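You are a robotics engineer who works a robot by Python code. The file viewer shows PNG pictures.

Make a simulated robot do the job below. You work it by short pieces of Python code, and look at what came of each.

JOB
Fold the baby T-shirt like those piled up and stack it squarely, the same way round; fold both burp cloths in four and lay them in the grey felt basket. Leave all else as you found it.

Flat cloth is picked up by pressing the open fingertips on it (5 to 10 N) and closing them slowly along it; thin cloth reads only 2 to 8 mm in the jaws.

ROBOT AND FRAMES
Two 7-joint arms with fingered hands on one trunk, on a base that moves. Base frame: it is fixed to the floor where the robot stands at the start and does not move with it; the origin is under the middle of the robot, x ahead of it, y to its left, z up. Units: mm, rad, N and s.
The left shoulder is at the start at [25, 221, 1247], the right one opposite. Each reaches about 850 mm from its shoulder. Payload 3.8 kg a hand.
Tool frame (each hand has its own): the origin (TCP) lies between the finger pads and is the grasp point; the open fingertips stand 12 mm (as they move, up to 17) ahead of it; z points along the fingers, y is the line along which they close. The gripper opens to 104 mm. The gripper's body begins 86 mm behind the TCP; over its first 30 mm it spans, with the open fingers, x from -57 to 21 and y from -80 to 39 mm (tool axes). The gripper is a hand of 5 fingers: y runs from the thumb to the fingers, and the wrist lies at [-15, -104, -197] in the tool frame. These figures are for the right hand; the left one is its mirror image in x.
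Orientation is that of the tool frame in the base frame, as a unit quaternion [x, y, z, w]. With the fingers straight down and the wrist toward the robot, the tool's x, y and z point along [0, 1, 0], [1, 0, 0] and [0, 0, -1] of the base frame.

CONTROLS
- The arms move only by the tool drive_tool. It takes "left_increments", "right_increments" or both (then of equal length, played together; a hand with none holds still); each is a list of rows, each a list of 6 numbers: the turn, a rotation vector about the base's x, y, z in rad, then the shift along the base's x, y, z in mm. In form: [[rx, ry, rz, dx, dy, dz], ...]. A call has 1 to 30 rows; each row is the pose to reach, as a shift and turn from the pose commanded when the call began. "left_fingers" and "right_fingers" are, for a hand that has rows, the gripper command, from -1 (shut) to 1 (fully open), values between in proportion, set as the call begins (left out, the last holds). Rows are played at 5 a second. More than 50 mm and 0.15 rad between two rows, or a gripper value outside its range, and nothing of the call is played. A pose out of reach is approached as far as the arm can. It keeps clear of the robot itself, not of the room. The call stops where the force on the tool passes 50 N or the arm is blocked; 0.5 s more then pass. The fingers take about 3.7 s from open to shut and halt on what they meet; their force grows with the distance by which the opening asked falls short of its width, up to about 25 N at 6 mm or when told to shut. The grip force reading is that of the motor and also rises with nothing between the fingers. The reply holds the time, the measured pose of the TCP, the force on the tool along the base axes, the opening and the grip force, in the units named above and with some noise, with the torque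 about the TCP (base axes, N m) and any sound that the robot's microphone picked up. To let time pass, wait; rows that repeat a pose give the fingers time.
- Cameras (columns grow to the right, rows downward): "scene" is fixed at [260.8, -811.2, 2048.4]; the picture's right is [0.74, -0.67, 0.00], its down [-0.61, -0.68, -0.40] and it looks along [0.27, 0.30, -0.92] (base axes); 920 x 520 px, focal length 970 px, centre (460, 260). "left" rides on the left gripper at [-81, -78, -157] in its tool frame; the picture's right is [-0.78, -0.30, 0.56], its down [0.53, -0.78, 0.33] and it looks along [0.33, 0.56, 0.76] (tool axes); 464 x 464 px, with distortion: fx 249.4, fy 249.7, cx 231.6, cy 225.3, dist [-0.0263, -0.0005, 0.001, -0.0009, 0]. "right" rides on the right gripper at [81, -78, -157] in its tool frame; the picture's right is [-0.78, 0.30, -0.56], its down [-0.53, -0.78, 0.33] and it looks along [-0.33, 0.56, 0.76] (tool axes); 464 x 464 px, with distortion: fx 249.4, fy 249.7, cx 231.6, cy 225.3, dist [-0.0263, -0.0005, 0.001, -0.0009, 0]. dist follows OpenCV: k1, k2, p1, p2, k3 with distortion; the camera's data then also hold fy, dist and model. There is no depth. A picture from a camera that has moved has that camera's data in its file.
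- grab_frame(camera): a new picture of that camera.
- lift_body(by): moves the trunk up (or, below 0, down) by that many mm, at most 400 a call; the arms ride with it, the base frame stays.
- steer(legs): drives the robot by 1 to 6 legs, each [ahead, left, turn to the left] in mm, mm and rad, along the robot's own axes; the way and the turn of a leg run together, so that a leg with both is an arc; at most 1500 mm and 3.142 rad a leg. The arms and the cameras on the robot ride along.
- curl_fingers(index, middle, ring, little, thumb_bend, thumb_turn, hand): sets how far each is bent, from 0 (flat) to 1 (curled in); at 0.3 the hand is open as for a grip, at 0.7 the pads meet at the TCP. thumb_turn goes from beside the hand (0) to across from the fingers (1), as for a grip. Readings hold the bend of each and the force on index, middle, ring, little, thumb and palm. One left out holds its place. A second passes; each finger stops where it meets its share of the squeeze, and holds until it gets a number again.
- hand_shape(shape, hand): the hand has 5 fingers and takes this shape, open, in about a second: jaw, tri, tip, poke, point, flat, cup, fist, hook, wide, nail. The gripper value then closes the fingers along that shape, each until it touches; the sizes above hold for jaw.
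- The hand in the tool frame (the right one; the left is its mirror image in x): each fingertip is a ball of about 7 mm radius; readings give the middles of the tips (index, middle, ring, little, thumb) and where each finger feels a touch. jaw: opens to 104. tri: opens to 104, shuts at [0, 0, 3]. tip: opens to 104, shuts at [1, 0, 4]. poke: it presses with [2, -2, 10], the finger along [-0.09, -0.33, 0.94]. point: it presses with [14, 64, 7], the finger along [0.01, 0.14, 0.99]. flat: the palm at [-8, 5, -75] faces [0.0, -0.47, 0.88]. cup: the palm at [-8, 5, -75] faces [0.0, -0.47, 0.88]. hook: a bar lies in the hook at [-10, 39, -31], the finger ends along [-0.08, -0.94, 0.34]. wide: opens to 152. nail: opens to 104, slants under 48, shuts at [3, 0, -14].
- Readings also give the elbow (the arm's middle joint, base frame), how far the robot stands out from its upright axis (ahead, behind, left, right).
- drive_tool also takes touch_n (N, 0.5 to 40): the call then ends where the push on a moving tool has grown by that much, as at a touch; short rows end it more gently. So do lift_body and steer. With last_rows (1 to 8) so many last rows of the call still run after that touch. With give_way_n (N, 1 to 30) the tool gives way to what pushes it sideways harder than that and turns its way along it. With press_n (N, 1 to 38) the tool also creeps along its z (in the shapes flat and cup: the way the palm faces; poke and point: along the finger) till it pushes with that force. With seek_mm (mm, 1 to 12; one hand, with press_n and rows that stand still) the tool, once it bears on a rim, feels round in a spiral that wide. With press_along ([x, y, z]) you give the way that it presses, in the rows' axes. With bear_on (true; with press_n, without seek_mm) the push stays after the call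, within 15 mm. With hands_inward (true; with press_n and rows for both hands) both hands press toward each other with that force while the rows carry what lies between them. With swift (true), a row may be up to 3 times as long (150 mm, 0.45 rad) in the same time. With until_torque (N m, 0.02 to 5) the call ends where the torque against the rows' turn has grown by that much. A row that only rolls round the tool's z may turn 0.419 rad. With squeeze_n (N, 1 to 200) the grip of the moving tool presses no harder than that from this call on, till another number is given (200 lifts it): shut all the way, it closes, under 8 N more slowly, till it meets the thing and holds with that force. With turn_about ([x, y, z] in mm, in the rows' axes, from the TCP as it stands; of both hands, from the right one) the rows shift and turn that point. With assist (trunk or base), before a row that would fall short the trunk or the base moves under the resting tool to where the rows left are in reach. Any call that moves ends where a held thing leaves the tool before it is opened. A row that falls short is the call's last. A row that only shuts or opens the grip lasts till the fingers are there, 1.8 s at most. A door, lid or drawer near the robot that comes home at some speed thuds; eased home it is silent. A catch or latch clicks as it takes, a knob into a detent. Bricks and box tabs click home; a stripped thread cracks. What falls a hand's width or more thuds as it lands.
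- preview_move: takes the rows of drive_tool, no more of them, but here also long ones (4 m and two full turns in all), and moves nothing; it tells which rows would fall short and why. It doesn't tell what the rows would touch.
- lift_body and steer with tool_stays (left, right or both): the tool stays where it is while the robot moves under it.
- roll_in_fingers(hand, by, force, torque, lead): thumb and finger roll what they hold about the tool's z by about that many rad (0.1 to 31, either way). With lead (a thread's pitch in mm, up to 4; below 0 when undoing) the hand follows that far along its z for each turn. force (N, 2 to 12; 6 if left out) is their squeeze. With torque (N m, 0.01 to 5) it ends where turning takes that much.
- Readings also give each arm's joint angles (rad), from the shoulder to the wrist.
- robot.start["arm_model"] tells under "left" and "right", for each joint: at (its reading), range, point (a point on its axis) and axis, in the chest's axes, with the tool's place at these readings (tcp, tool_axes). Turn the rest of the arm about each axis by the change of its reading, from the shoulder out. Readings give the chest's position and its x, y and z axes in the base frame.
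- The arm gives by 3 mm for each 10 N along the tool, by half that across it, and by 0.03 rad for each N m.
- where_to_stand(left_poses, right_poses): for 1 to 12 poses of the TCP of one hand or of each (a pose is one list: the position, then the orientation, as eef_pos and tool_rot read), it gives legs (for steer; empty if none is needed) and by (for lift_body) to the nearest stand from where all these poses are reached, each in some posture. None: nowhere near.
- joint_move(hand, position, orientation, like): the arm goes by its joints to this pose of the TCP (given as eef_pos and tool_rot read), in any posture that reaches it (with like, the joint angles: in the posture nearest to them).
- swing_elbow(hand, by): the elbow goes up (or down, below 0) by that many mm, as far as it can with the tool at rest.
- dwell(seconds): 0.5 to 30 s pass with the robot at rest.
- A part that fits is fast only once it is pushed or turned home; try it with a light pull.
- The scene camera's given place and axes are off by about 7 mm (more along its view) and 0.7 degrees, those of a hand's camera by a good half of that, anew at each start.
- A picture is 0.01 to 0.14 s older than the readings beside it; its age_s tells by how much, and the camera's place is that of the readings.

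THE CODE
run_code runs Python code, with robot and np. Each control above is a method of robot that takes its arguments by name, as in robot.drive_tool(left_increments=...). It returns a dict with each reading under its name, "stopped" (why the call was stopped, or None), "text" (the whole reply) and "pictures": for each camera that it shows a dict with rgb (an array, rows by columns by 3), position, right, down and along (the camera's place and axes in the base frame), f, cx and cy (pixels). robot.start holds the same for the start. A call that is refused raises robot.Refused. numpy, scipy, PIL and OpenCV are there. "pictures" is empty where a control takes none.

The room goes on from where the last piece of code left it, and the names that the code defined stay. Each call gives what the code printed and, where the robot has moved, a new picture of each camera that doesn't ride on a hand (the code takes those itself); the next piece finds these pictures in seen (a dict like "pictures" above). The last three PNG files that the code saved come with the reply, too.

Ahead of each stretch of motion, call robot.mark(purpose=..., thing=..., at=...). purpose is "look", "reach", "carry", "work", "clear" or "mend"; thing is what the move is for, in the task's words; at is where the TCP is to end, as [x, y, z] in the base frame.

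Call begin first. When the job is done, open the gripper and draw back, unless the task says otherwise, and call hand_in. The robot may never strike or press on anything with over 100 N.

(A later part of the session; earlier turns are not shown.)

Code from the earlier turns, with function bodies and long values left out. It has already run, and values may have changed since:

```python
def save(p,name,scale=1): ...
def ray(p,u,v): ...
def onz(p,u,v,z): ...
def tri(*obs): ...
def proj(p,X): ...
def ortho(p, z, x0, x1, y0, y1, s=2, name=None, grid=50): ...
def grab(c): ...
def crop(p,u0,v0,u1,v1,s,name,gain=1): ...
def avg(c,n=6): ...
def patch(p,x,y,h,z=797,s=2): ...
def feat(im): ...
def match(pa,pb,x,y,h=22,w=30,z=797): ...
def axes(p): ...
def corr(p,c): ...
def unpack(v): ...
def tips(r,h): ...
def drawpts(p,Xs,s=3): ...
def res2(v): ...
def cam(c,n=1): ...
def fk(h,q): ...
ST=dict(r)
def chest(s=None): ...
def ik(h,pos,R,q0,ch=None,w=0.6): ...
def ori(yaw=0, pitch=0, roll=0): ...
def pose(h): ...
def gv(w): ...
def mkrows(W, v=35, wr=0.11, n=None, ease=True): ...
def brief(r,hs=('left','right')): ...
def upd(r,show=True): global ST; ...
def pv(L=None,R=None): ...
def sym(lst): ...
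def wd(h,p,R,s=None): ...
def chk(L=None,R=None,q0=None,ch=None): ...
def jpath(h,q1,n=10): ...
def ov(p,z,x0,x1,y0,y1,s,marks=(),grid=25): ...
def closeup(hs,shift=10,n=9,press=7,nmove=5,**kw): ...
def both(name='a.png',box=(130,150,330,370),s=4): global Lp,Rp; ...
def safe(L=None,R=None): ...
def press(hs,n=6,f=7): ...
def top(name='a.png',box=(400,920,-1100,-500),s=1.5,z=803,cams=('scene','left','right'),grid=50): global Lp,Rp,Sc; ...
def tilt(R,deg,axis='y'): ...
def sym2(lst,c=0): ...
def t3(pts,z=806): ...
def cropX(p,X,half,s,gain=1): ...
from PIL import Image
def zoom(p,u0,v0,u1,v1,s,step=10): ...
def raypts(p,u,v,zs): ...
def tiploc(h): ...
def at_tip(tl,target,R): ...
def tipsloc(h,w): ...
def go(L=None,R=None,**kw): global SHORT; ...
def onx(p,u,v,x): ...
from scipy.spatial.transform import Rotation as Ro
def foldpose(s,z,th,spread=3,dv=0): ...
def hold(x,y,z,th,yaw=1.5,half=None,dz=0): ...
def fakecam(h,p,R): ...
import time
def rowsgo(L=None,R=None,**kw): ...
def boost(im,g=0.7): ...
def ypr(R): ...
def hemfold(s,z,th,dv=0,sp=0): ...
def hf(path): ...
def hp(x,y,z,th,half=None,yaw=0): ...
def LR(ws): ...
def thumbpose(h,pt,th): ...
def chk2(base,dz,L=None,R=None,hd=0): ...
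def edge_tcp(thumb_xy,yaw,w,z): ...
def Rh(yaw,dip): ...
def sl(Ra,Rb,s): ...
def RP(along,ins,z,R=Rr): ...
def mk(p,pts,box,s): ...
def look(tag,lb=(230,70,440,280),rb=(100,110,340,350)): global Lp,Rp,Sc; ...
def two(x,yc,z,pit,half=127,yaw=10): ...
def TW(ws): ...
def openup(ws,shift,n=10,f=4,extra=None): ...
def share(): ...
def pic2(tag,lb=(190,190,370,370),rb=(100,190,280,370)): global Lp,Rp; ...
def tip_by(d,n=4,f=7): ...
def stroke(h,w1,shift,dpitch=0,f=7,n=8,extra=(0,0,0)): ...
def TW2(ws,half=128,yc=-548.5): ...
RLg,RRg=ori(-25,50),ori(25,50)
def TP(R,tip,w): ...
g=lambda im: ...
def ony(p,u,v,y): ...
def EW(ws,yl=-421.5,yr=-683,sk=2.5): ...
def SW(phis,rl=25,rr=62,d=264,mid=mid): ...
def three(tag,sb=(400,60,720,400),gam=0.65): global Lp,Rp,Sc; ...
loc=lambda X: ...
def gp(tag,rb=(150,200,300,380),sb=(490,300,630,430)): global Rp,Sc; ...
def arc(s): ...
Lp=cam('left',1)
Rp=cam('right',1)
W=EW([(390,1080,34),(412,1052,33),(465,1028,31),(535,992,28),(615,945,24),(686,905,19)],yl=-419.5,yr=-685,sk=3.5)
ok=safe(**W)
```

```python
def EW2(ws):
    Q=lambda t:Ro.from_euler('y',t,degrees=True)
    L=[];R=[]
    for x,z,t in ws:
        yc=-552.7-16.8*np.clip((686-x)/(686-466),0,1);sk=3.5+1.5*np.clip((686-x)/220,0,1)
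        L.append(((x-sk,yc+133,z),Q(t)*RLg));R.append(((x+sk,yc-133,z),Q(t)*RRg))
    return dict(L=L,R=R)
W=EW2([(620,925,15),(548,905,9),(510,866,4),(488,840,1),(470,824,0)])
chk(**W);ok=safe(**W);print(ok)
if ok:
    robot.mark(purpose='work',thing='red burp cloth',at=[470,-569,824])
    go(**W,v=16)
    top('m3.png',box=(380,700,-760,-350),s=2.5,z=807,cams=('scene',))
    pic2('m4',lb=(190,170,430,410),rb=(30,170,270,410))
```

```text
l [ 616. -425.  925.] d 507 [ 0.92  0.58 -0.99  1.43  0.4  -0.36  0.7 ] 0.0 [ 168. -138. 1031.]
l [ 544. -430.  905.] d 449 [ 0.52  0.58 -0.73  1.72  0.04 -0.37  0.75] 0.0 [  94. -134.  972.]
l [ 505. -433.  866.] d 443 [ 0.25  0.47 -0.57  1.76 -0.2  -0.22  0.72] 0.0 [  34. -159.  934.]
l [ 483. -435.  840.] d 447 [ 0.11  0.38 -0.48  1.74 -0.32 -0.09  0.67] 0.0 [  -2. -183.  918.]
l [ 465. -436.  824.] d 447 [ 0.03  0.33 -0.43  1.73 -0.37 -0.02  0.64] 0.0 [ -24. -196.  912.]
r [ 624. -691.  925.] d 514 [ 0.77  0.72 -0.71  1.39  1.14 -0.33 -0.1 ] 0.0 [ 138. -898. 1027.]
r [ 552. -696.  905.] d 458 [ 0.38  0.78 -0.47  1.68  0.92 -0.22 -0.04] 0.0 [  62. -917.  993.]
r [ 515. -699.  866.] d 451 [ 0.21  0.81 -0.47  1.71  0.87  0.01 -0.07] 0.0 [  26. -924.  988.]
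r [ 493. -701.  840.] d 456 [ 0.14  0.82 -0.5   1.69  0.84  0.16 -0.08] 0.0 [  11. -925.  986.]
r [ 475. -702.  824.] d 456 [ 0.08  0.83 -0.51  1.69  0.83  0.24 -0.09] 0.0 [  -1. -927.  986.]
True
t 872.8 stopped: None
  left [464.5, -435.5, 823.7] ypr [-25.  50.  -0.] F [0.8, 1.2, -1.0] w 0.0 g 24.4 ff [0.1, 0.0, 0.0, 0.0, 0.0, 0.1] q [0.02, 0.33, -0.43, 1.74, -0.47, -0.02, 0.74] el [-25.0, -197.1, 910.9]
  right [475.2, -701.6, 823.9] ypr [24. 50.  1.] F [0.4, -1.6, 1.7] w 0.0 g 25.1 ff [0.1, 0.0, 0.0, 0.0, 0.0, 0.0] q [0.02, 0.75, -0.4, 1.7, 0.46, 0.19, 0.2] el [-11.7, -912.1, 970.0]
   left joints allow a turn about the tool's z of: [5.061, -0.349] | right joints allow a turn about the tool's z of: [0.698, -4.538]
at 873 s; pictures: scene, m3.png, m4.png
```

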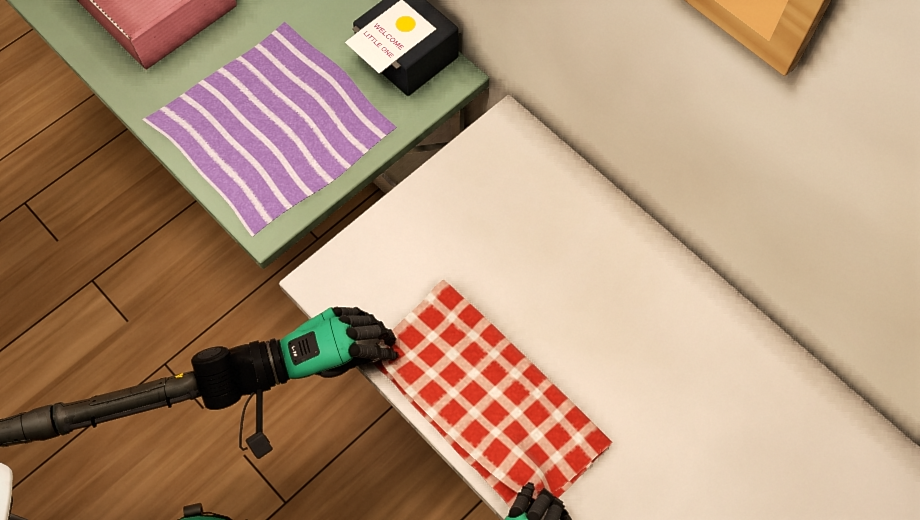

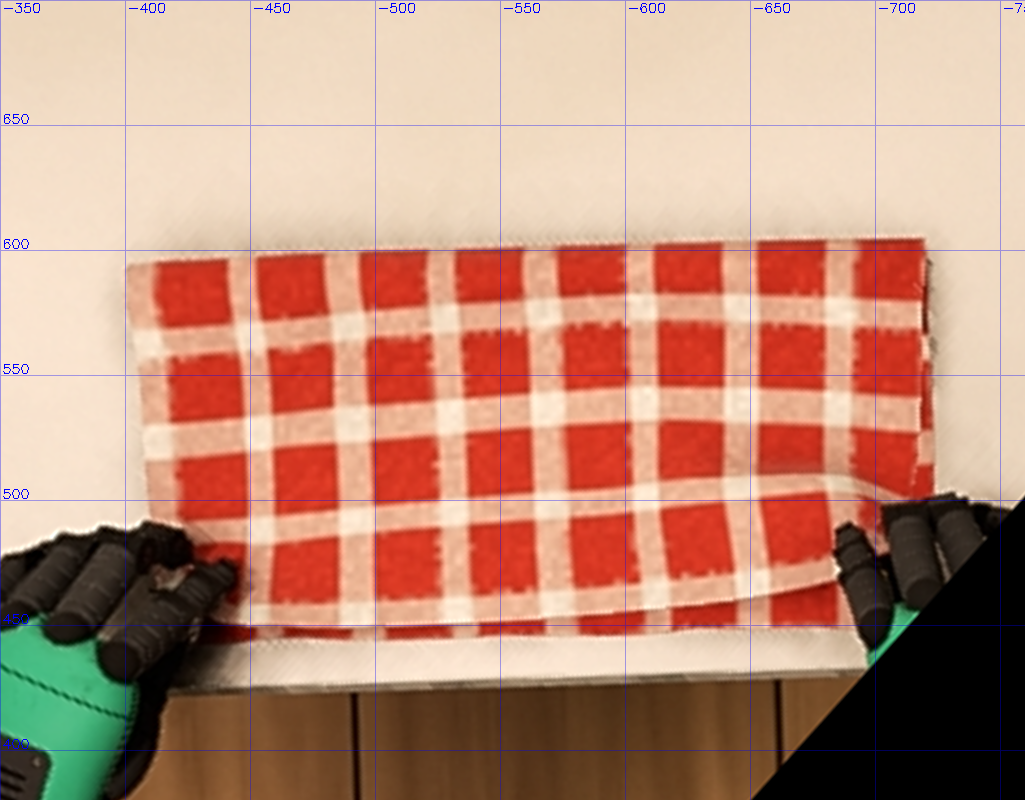

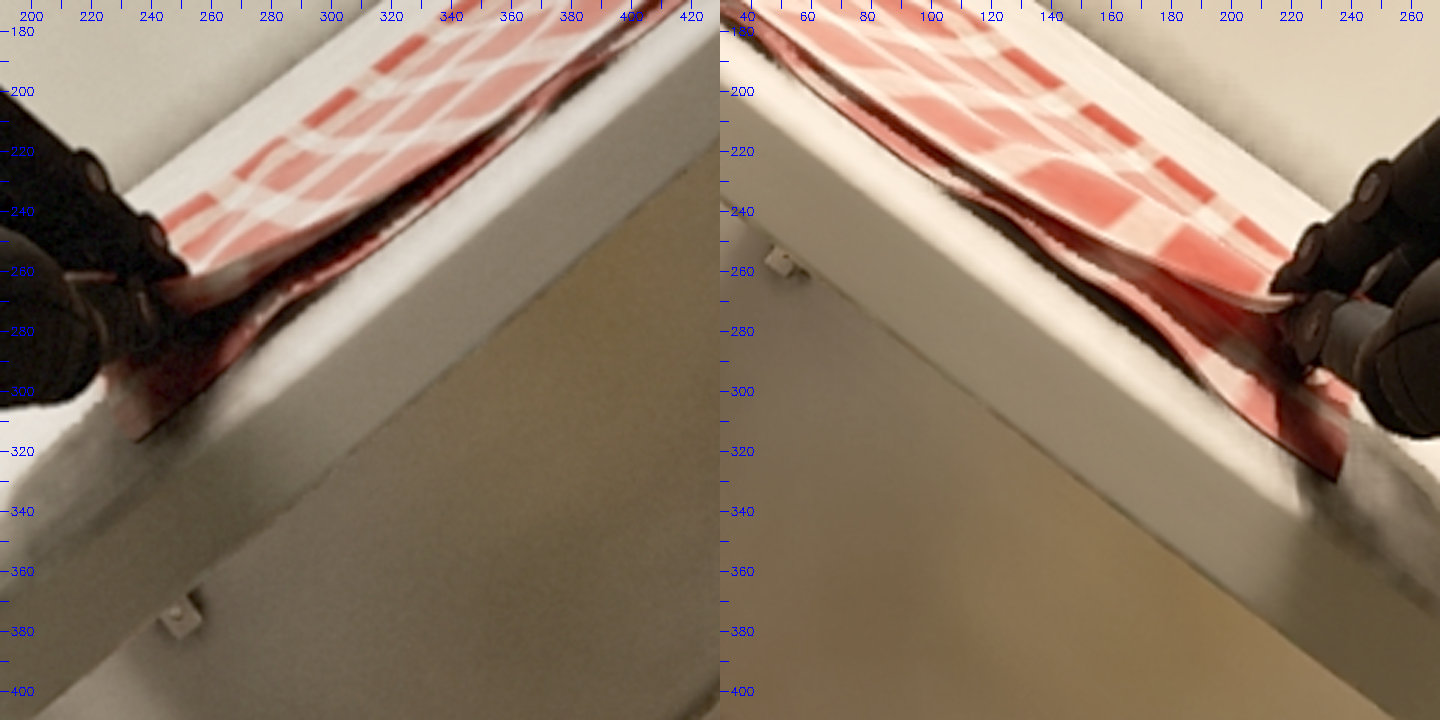

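```python
pl,Rl=pose('left');pr,Rr=pose('right')
a=np.array([461,-435.5,823.]);b=np.array([463,-703,823.])
robot.mark(purpose='work',thing='red burp cloth',at=[462,-569,823])
go(L=[(a,RLg)],R=[(b,RRg)],n=4)
robot.mark(purpose='clear',thing='red burp cloth',at=[425,-569,850])
Lw=[(a+[0,0,5],None),(a+[-3,0,10],None),(a+[-16,3,13],None),(a+[-36,6,26],None)]
Rw=[(b+[0,0,5],None),(b+[-3,0,10],None),(b+[-16,-3,13],None),(b+[-36,-6,26],None)]
rows={h+'_increments':[[0,0,0,*d] for d in [(0,0,3),(0,0,6),(-1,0,8),(-4,s,10),(-10,2*s,11),(-18,3*s,13),(-27,5*s,18),(-36,6*s,27)]] for h,s in (('left',1),('right',-1))}
upd(robot.drive_tool(**rows,left_fingers=gv(26),right_fingers=gv(26)))
top('m5.png',box=(380,700,-760,-350),s=2.5,z=807,cams=('scene',))
pic2('m6',lb=(190,170,430,410),rb=(30,170,270,410))
```

```text
t 873.9 stopped: None
  left [462.4, -436.0, 823.0] ypr [-25.  50.  -0.] F [0.8, 1.3, -0.8] w 0.0 g 25.7 ff [0.0, 0.1, 0.0, 0.0, 0.0, 0.0] q [0.01, 0.33, -0.42, 1.74, -0.48, -0.02, 0.74] el [-28.0, -197.1, 911.0]
  right [463.3, -703.6, 822.2] ypr [25. 50. -0.] F [0.2, -1.5, 2.1] w 0.0 g 25.3 ff [0.0, 0.0, 0.0, 0.0, 0.0, 0.0] q [-0.03, 0.75, -0.37, 1.73, 0.46, 0.19, 0.18] el [-24.1, -914.0, 970.9]
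   left joints allow a turn about the tool's z of: [5.061, -0.349] | right joints allow a turn about the tool's z of: [0.698, -4.538]
t 876.1 stopped: None
  left [425.6, -429.8, 849.8] ypr [-25.  50.  -0.] F [0.9, 1.5, -0.8] w 26.0 g 0.1 ff [0.0, 0.1, 0.0, 0.0, 0.0, 0.0] q [-0.1, 0.4, -0.41, 1.94, -0.46, -0.09, 0.74] el [-59.1, -176.0, 919.9]
  right [426.9, -709.2, 849.3] ypr [25. 50. -0.] F [0.3, -1.9, 1.9] w 27.0 g 0.0 ff [0.0, 0.1, 0.0, 0.1, 0.0, 0.0] q [-0.22, 0.79, -0.21, 1.92, 0.48, 0.14, 0.17] el [-62.1, -925.1, 984.0]
   left joints allow a turn about the tool's z of: [5.061, -0.524] | right joints allow a turn about the tool's z of: [0.698, -4.363]
at 876 s; pictures: scene, m5.png, m6.png
```

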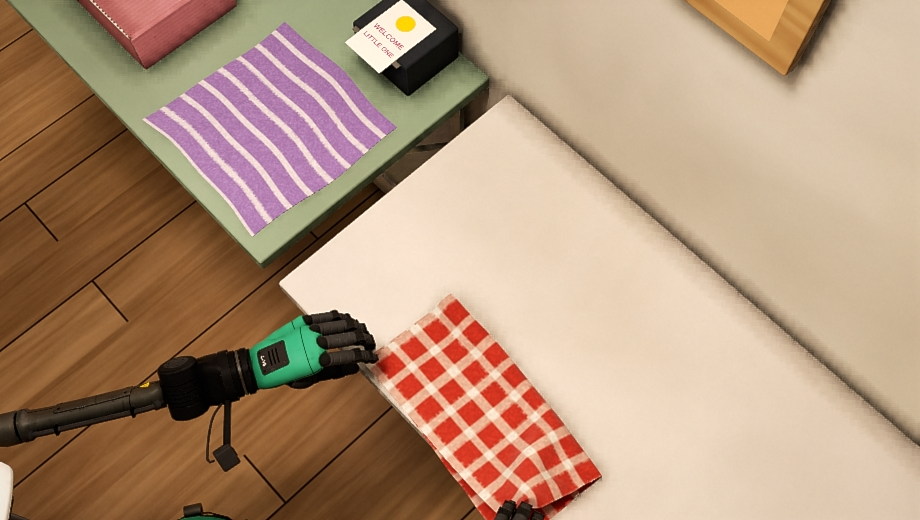

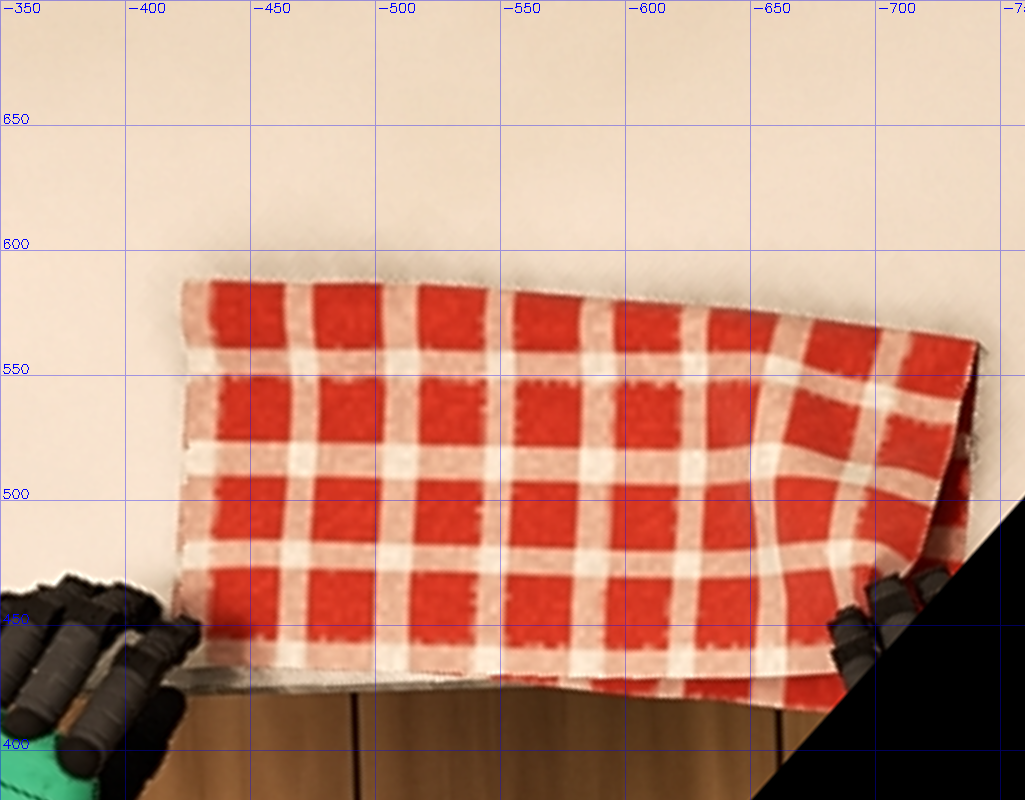

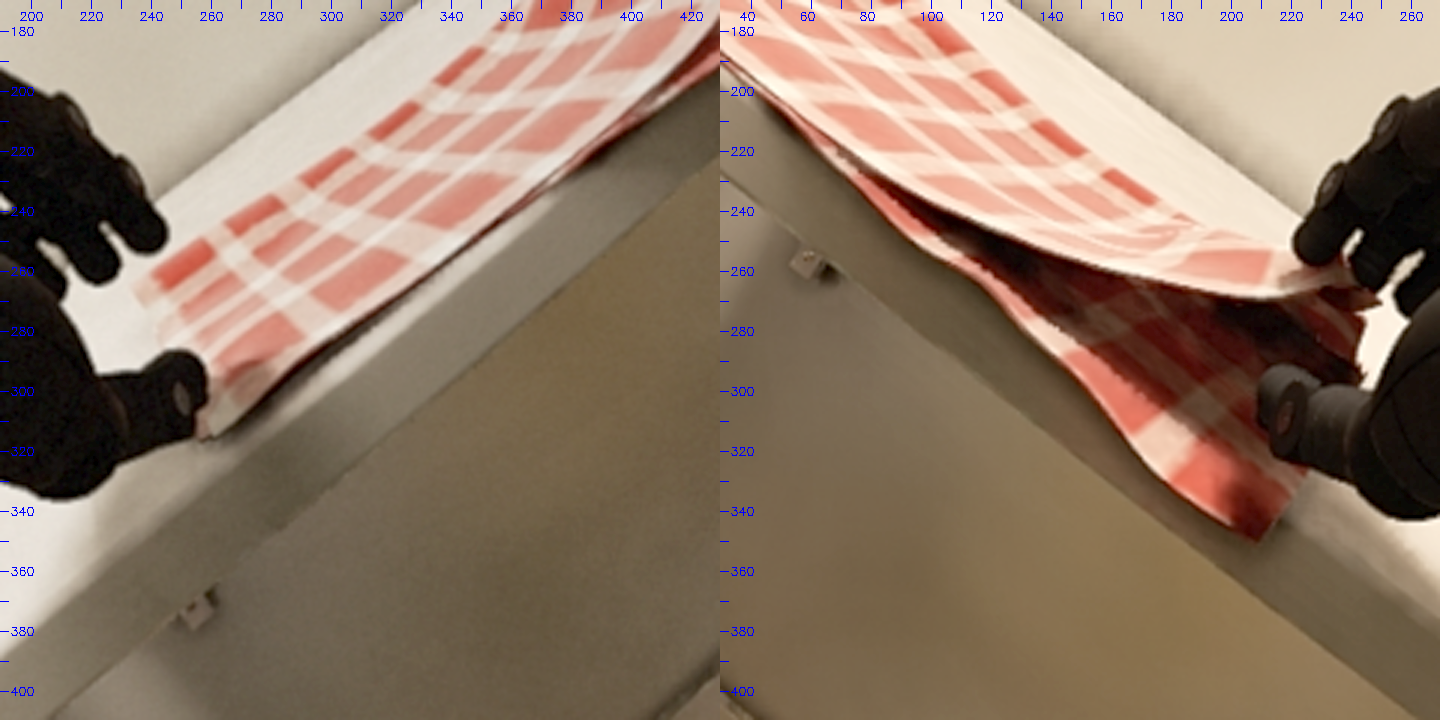

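```python
Rp=cam('right',8);Lp=cam('left',4);t=tips(ST,'right')
b=mk(Rp,list(t),(195,220,285,310),11)
Image.fromarray((255*(b/255.)**0.45).astype(np.uint8)).save('m7_r.png')
Image.fromarray((255*(mk(Lp,list(t),(364,60,464,200),7)/255.)**0.6).astype(np.uint8)).save('m7_l.png')
print(t.round(1),tiploc('right').round(1),ST['right_bend'])
```

```text
[[ 439.9 -696.9  862.9]
 [ 446.5 -712.3  861.4]
 [ 450.1 -727.9  865.2]
 [ 450.3 -744.9  874.9]
 [ 416.1 -713.5  831.9]] [[  5.6  21.4   4.2]
 [-11.1  19.8   4.8]
 [-26.8  20.6  -0.2]
 [-42.3  23.4 -11.8]
 [  0.7 -20.8   2.4]] [0.6, 0.6, 0.6, 0.6, 0.6, 1.0]
at 876 s; pictures: m7_r.png, m7_l.png
```

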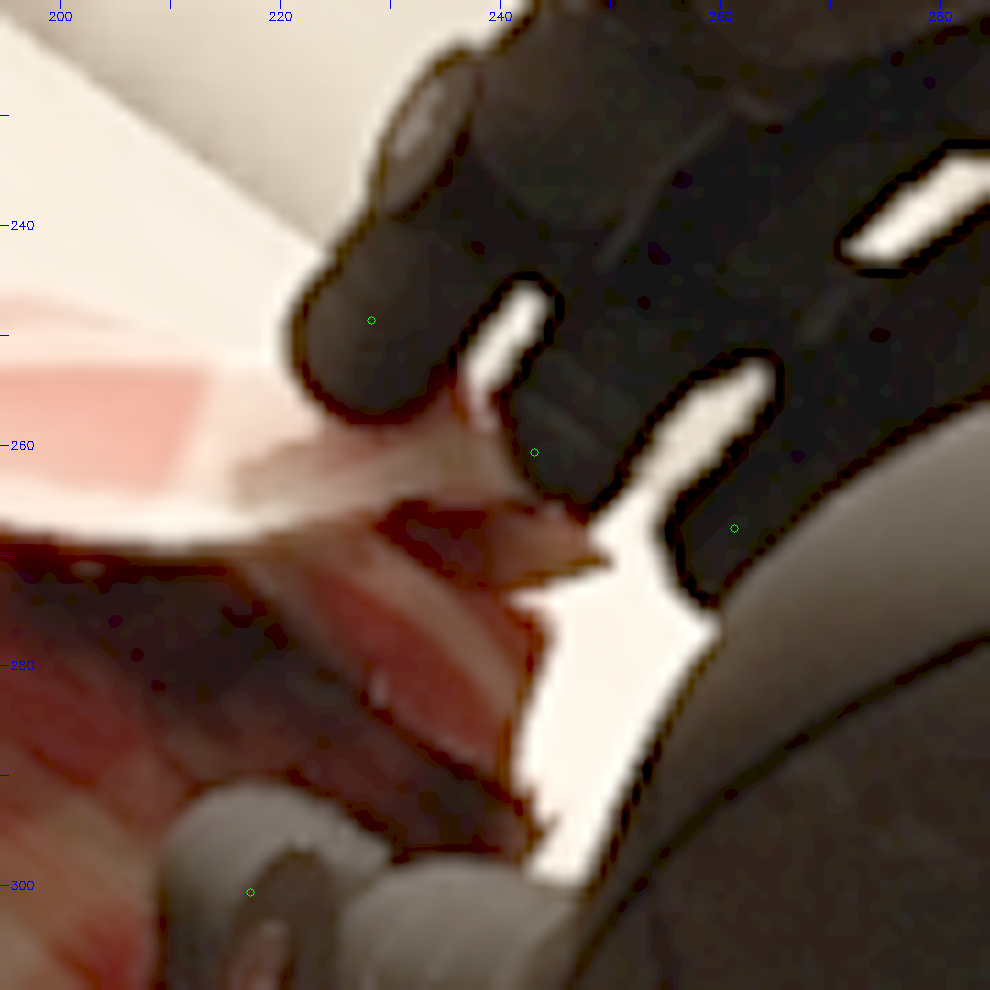

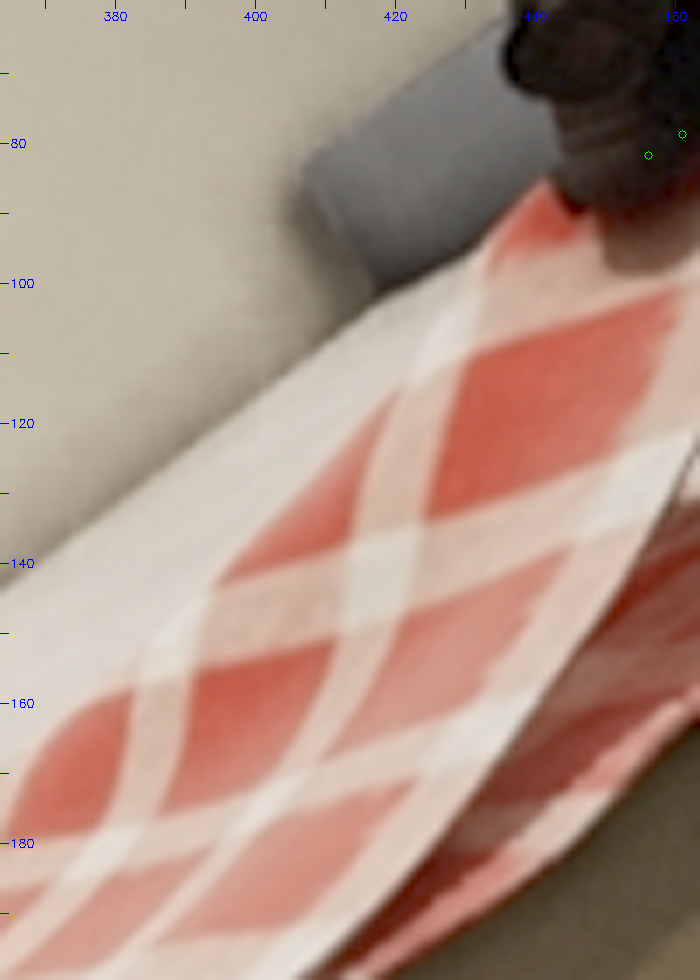

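```python
print('P',onz(Rp,209,350,804).round())
robot.mark(purpose='mend',thing='red burp cloth',at=pose('right')[0].round().tolist())
upd(robot.curl_fingers(index=0.67,middle=0.52,ring=0.52,little=0.52,hand='right'))
top('m8.png',box=(380,700,-760,-350),s=2.5,z=807,cams=('scene',))
pic2('m9',lb=(224,60,464,300),rb=(60,170,300,410));print(tiploc('right').round(1))
```

```text
P [ 408. -729.  804.]
t 877.2 stopped: None
  left [426.0, -429.9, 849.6] ypr [-25.  50.  -0.] F [0.7, 1.2, -1.0] w 26.0 g 0.0 ff [0.0, 0.0, 0.0, 0.0, 0.0, 0.0] q [-0.1, 0.4, -0.41, 1.94, -0.46, -0.09, 0.74] el [-59.1, -176.0, 919.9]
  right [427.3, -709.1, 849.1] ypr [25. 50. -0.] F [0.2, -1.7, 2.0] w 18.2 g 0.0 ff [0.0, 0.0, 0.0, 0.0, 0.0, 0.0] q [-0.22, 0.79, -0.22, 1.92, 0.48, 0.14, 0.17] el [-62.1, -925.1, 984.0]
[[  5.1  11.2   3.6]
 [-11.   30.    5.2]
 [-26.9  31.7  -0.1]
 [-41.6  31.8 -11.6]
 [  0.7 -20.8   2.4]]
at 877 s; pictures: scene, m8.png, m9.png
```

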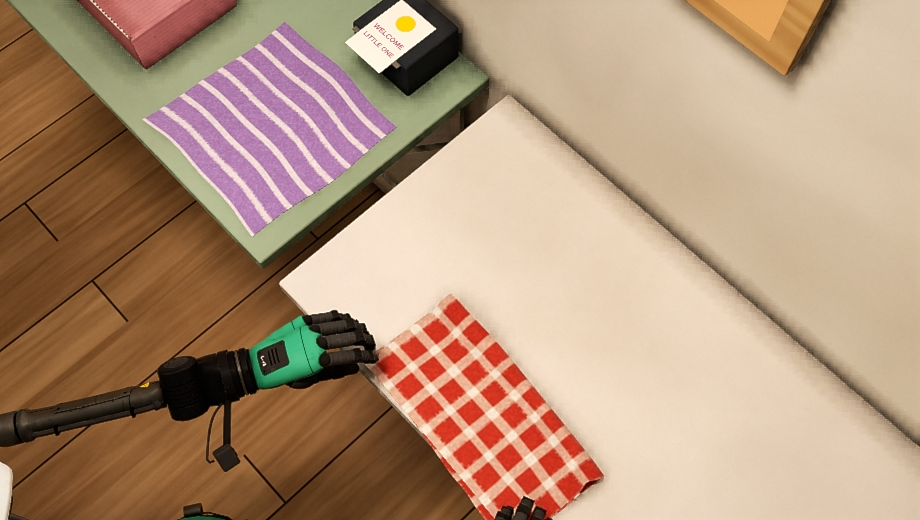

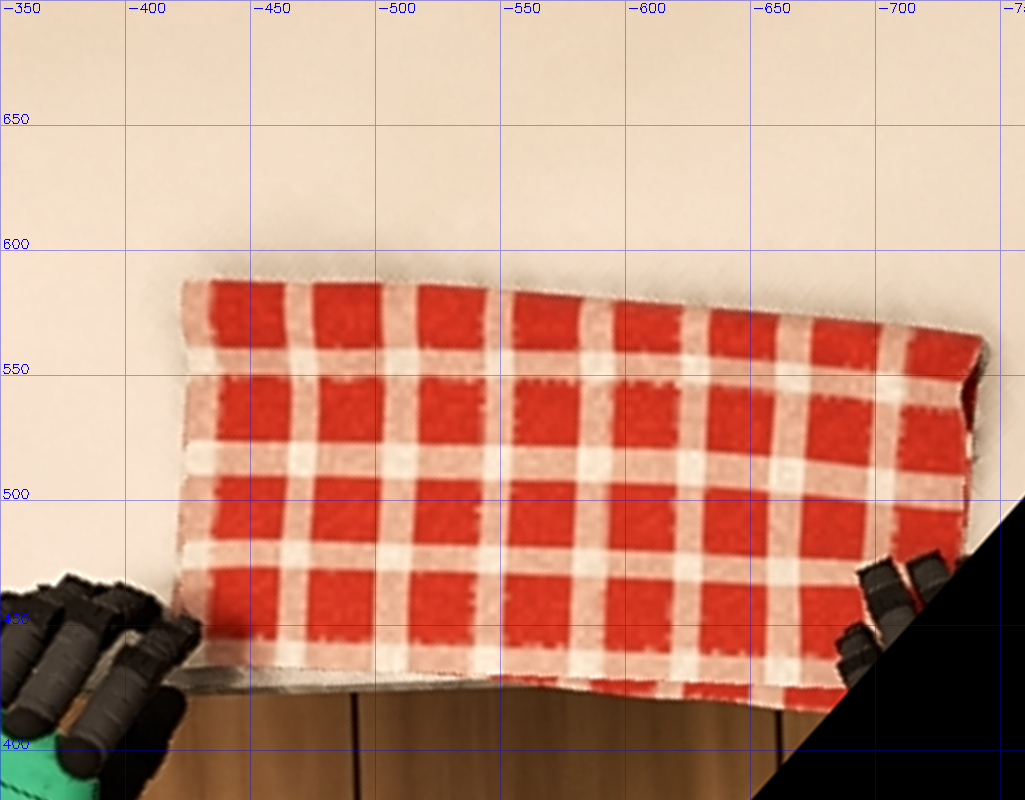

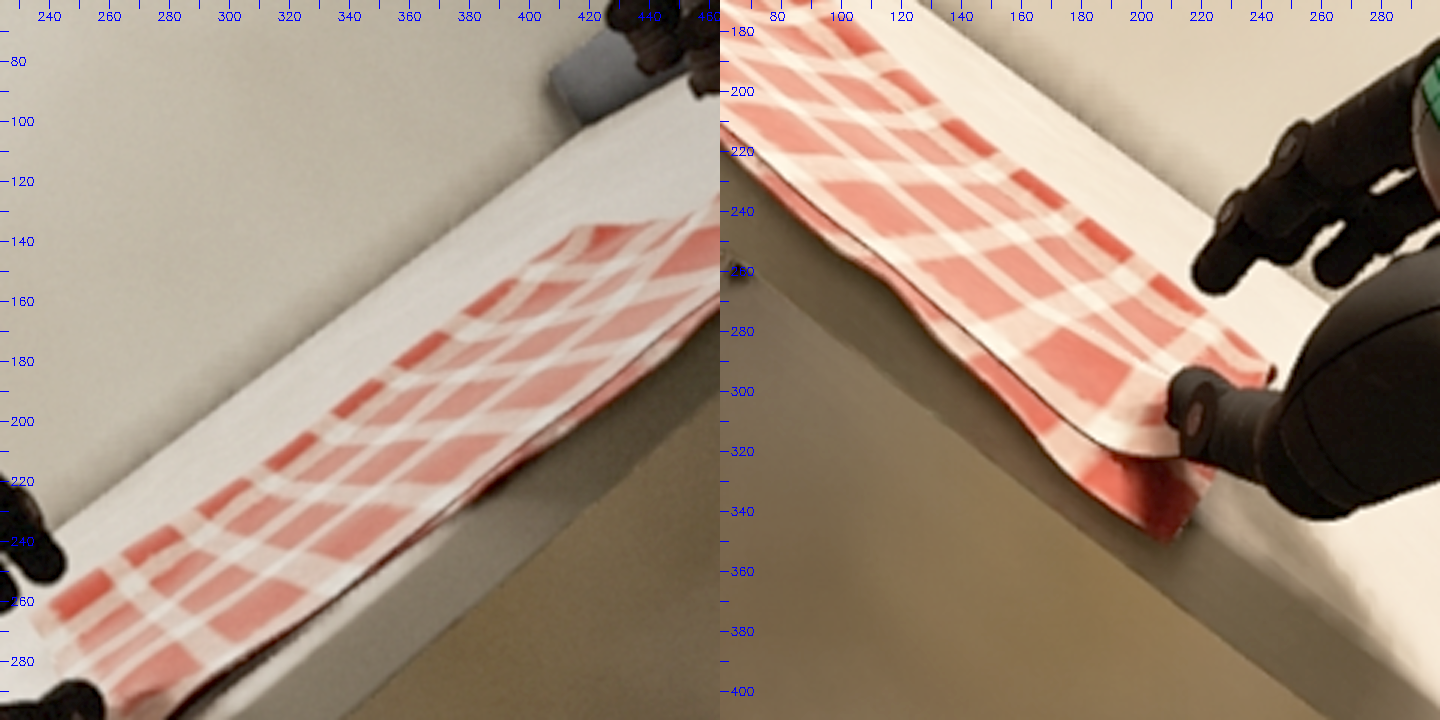

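```python
dx,dy=82,-37
Lw=[((412,-424,880),ori(-40,36)),((390,-412,900),ori(-66,16)),((456-dx,-442-dy,890),ori(-89,-1))]
Rw=[((432,-690,890),ori(36,38)),((468,-570,915),ori(58,17)),((563-dx,-444-dy,890),ori(80,-1))]
chk(L=Lw,R=Rw);print(safe(L=Lw,R=Rw))
chk2((21,-537),0,L=[((456,-442,816),ori(-89,-1)),((450,-570,900),ori(-91,-1)),((438,-690,828),ori(-94,-1))],R=[((563,-444,816),ori(80,-1)),((557,-575,900),ori(78,-1)),((544,-698,828),ori(76,-1))])
```

```text
l [ 412 -424  880] d 368 [ 0.41  0.97 -0.85  2.07  0.19 -0.27  0.69] 0.0 [  41.  -49. 1025.]
l [ 390 -412  900] d 395 [ 0.61  0.9  -0.72  1.96  1.43 -0.87 -0.54] 0.0 [  83.  -62. 1032.]
l [ 374 -405  890] d 432 [ 0.95  0.81 -0.99  1.8   1.55 -1.23 -0.79] 0.0 [ 144.  -84. 1062.]
r [ 432 -690  890] d 382 [ 0.14  1.2  -0.54  2.01  0.68 -0.02  0.34] 0.0 [   8. -988. 1075.]
r [ 468 -570  915] d 440 [ 0.84  0.8  -0.87  1.77  1.35 -0.8  -0.38] 0.0 [ 139. -913. 1044.]
r [ 481 -407  890] d 557 [ 1.24  0.17 -1.19  1.12  1.4  -1.1  -0.61] 0.0 [ 245. -741. 1081.]
True
l [ 456 -442  816] d 453 [ 1.06  0.84 -1.32  1.71 -1.51  0.97  2.25] 0.2 [ 235. -117. 1077.]
l [ 450 -570  900] d 451 [ 1.29  0.56 -1.39  1.72 -1.58  1.04  2.6 ] 0.0 [ 299. -186. 1101.]
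l [ 438 -690  828] d 518 [ 1.18  0.17 -1.45  1.37 -1.73  0.96  2.58] 0.0 [ 314. -297. 1060.]
r [ 563 -444  816] d 578 [ 1.04  0.04 -0.99  0.96  1.19 -1.1  -0.78] 0.0 [ 300. -747. 1034.]
r [ 557 -575  900] d 513 [ 1.11  0.5  -1.03  1.4   1.43 -1.21 -0.67] 0.0 [ 290. -876. 1066.]
r [ 544 -698  828] d 510 [ 0.93  0.75 -0.97  1.41  1.55 -1.13 -0.93] 0.0 [ 237. -939. 1051.]
at 877 s; pictures: scene
```

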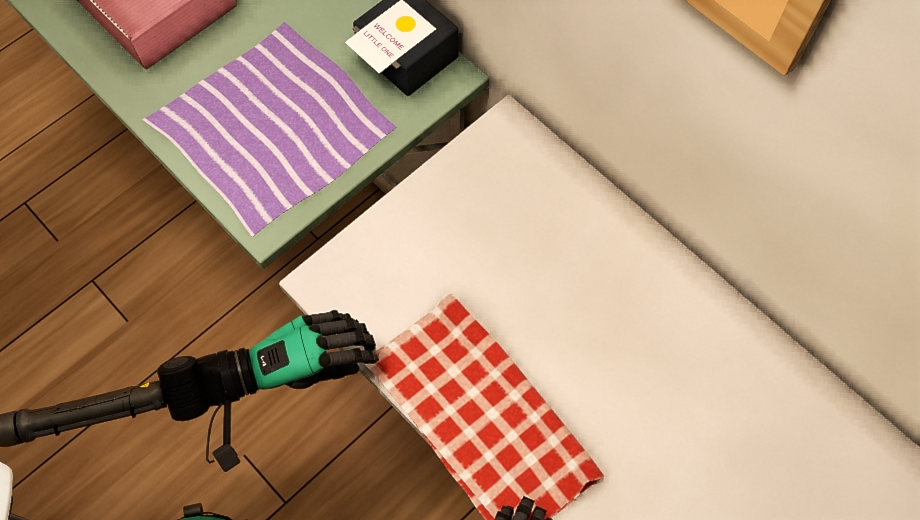

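```python
dx,dy=86,-20
Lw=[((412,-424,880),ori(-40,36)),((390,-422,898),ori(-66,16)),((456-dx,-442-dy,885),ori(-89,-1))]
Rw=[((427,-700,885),ori(33,41)),((465,-580,912),ori(57,18)),((563-dx,-444-dy,885),ori(80,-1))]
ok=safe(L=Lw,R=Rw);print(ok)
if ok:
    robot.mark(purpose='reach',thing='red burp cloth',at=[510,-443,885])
    go(L=Lw,R=Rw,v=32,lw=44,rw=44)
    top('n0.png',box=(380,700,-780,-350),s=2.5,z=807,cams=('scene',))
    if not SHORT:
        upd(robot.steer(legs=[[dx,dy-1,0]]));print(ST['robot x, y, heading'])
        top('n1.png',box=(400,640,-560,-360),s=3,z=805)
```

```text
True
t 881.5 stopped: None
  left [369.8, -422.2, 885.9] ypr [-90.  -1.   0.] F [-0.5, 0.2, 0.3] w 43.2 g 0.1 ff [0.1, 0.0, 0.1, 0.1, 0.1, 0.1] q [1.66, 0.84, -1.88, 1.81, 1.97, -0.78, -0.85] el [182.8, -79.0, 1184.1]
  right [476.1, -423.7, 885.5] ypr [80. -1. -0.] F [0.2, -0.1, 0.3] w 43.2 g 0.0 ff [0.0, 0.1, 0.1, 0.1, 0.0, 0.0] q [1.49, 0.27, -1.62, 1.19, 1.8, -0.87, -0.62] el [259.1, -768.9, 1140.2]
   left joints allow a turn about the tool's z of: [1.396, -0.349] | right joints allow a turn about the tool's z of: [1.396, -0.698]
t 883.1 stopped: None
  left [452.6, -440.8, 886.5] ypr [-89.  -1.   0.] F [-0.4, 0.5, 0.0] w 43.2 g 0.1 ff [0.0, 0.0, 0.0, 0.0, 0.1, 0.0] q [1.66, 0.84, -1.88, 1.81, 1.97, -0.78, -0.85] el [265.9, -98.1, 1184.0]
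  right [558.4, -442.5, 886.2] ypr [80. -1. -0.] F [0.5, 0.1, 0.5] w 43.2 g 0.1 ff [0.0, 0.0, 0.0, 0.0, 0.0, 0.1] q [1.49, 0.28, -1.62, 1.19, 1.8, -0.86, -0.62] el [343.0, -789.2, 1140.0]
[17.7, -519.5, 0.009]
at 883 s; pictures: scene, n0.png, n1.png
```

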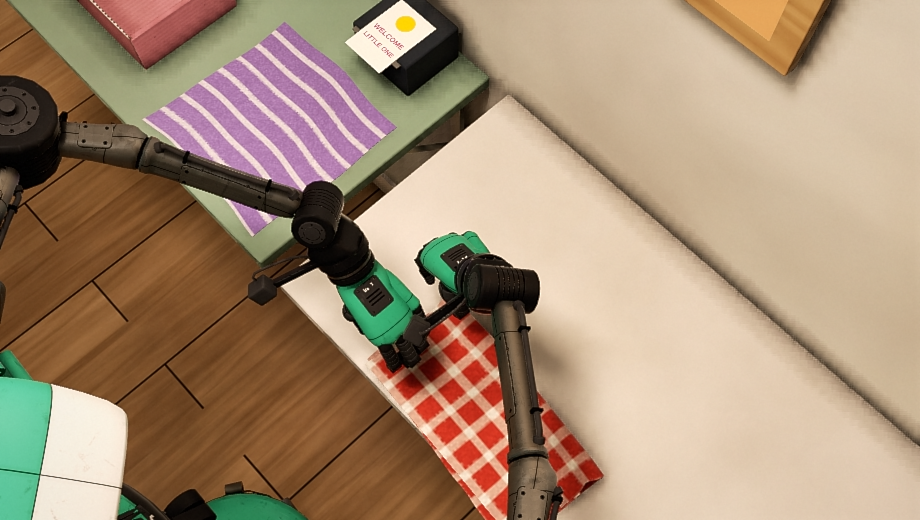

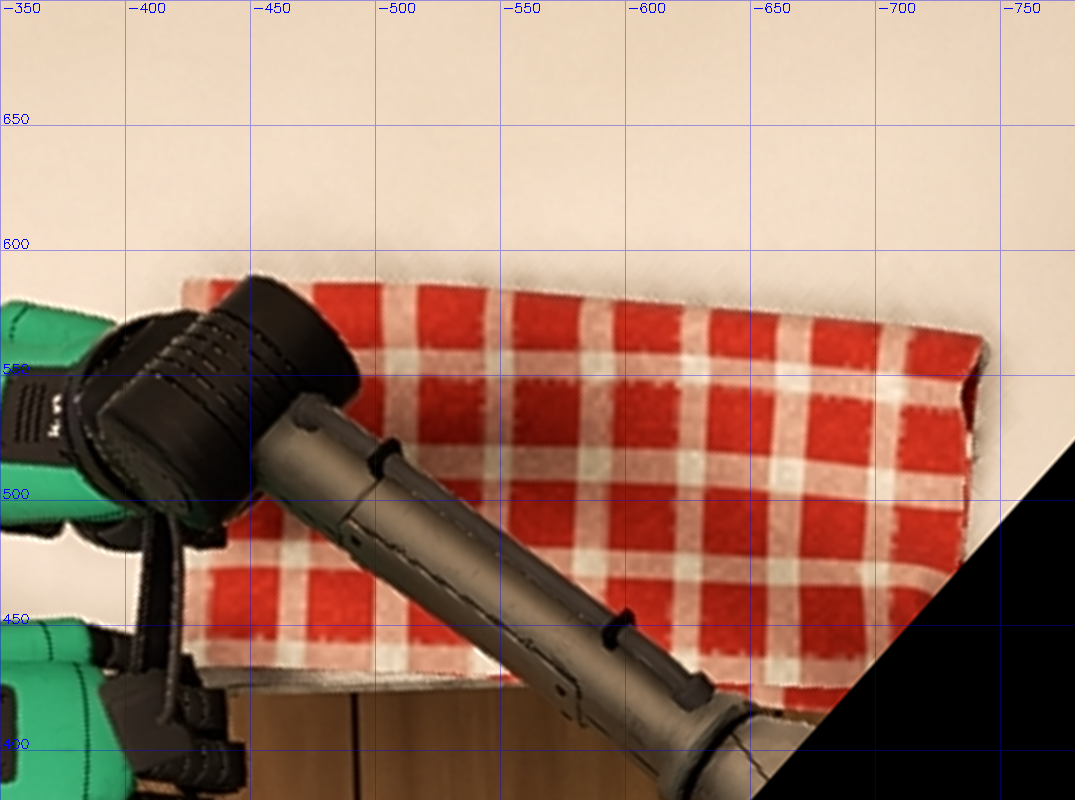

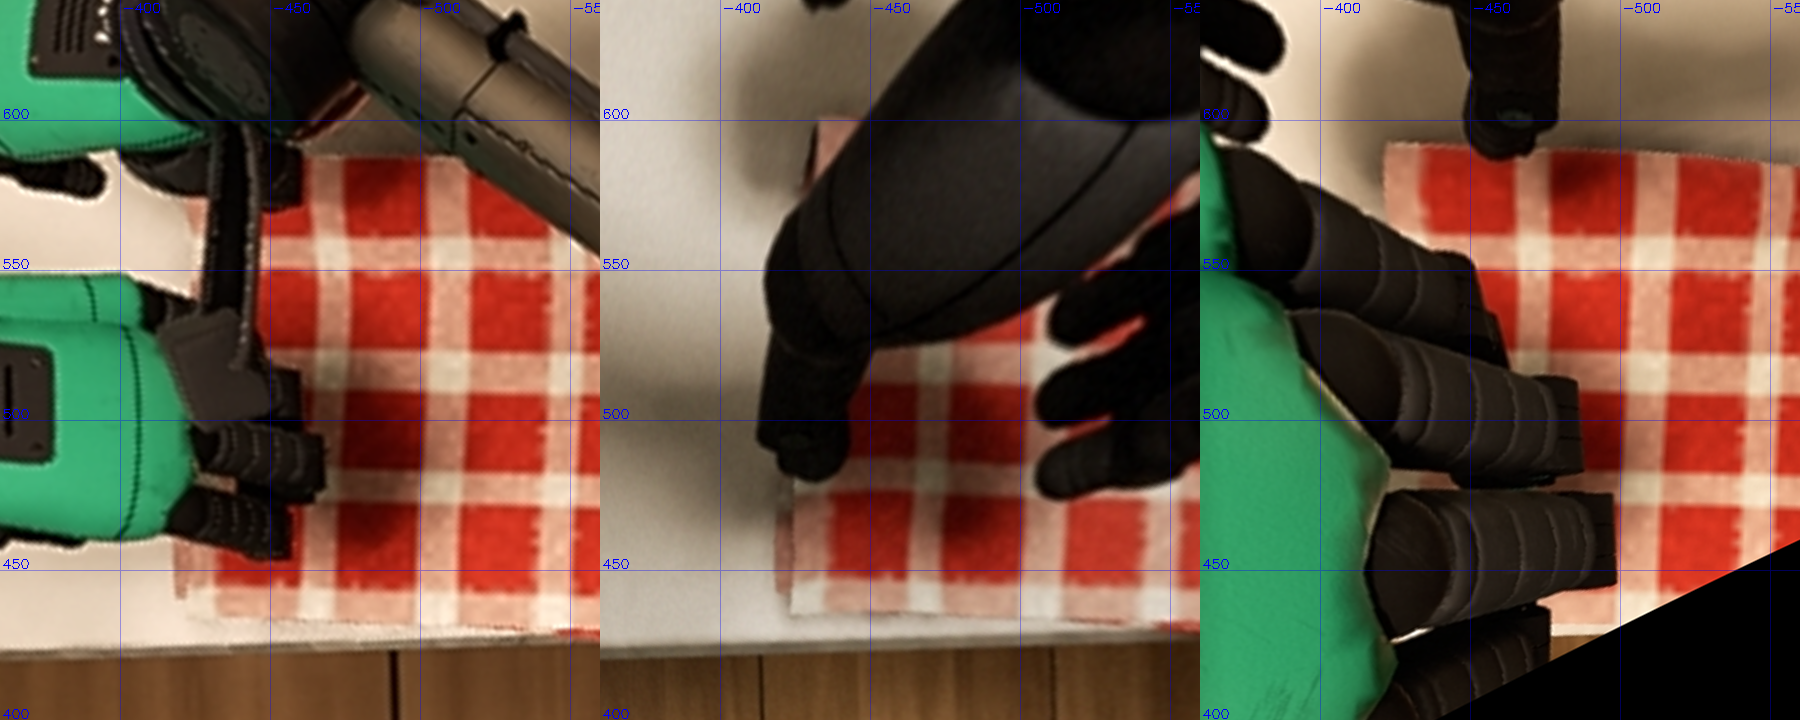

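```python
robot.mark(purpose='reach',thing='red burp cloth',at=[510,-441,816])
W=dict(L=[((457.5,-439.5,820),ori(-90,-1.5))],R=[((563,-443,820),ori(80,-1.5))])
if safe(**W):
    go(**W,v=18)
    press(['left','right'],5,7)
    share()
    pic2('n2',lb=(190,190,370,370),rb=(130,170,310,350))
    print(tips(ST,'left').round(1),tips(ST,'right').round(1))
```

```text
t 884.4 stopped: None
  left [458.7, -440.2, 819.3] ypr [-90.  -1.  -0.] F [-0.3, 0.5, 0.3] w 43.2 g 0.3 ff [0.0, 0.1, 0.0, 0.0, 0.1, 0.0] q [1.53, 0.77, -1.9, 1.68, 1.96, -0.71, -0.96] el [276.1, -113.9, 1153.1]
  right [563.8, -443.0, 819.4] ypr [80. -1.  0.] F [0.4, 0.3, 0.9] w 43.2 g 0.2 ff [0.0, 0.0, 0.0, 0.0, 0.0, 0.0] q [1.36, 0.2, -1.62, 1.03, 1.78, -0.82, -0.74] el [336.0, -768.2, 1104.0]
   left joints allow a turn about the tool's z of: [1.396, -0.349] | right joints allow a turn about the tool's z of: [0.349, -0.524]
t 885.9 stopped: None
  left [458.9, -440.7, 816.0] ypr [-90.  -1.   0.] F [0.5, 0.9, 6.1] w 43.9 g 0.0 ff [0.0, 0.0, 0.1, 0.0, 0.1, 0.0] q [1.51, 0.77, -1.89, 1.67, 1.96, -0.7, -0.97] el [275.0, -114.1, 1150.1]
  right [563.9, -443.1, 812.8] ypr [80. -1.  0.] F [1.0, -0.2, 6.0] w 44.7 g 0.1 ff [4.2, 0.6, 0.1, 0.1, 0.0, 0.1] q [1.34, 0.2, -1.61, 1.01, 1.78, -0.81, -0.76] el [334.9, -766.0, 1100.0]
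   left joints allow a turn about the tool's z of: [1.396, -0.349] | right joints allow a turn about the tool's z of: [0.349, -0.349]
left Fz 6.1 centre of load along y 32.8 half gap 29.45 [-0.2  -0.03  0.09]
right Fz 6.0 centre of load along y 7.9 half gap 29.85 [0.06 0.07 0.04]
[[ 453.  -468.8  812.4]
 [ 470.7 -469.9  811.2]
 [ 487.3 -471.2  814.6]
 [ 502.6 -471.3  827.5]
 [ 458.6 -411.   813.2]] [[ 563.5 -413.6  808.2]
 [ 579.6 -416.5  807.8]
 [ 595.7 -417.9  812.8]
 [ 611.  -419.6  824.2]
 [ 558.3 -473.5  810.8]]
at 886 s; pictures: scene, n2.png
```

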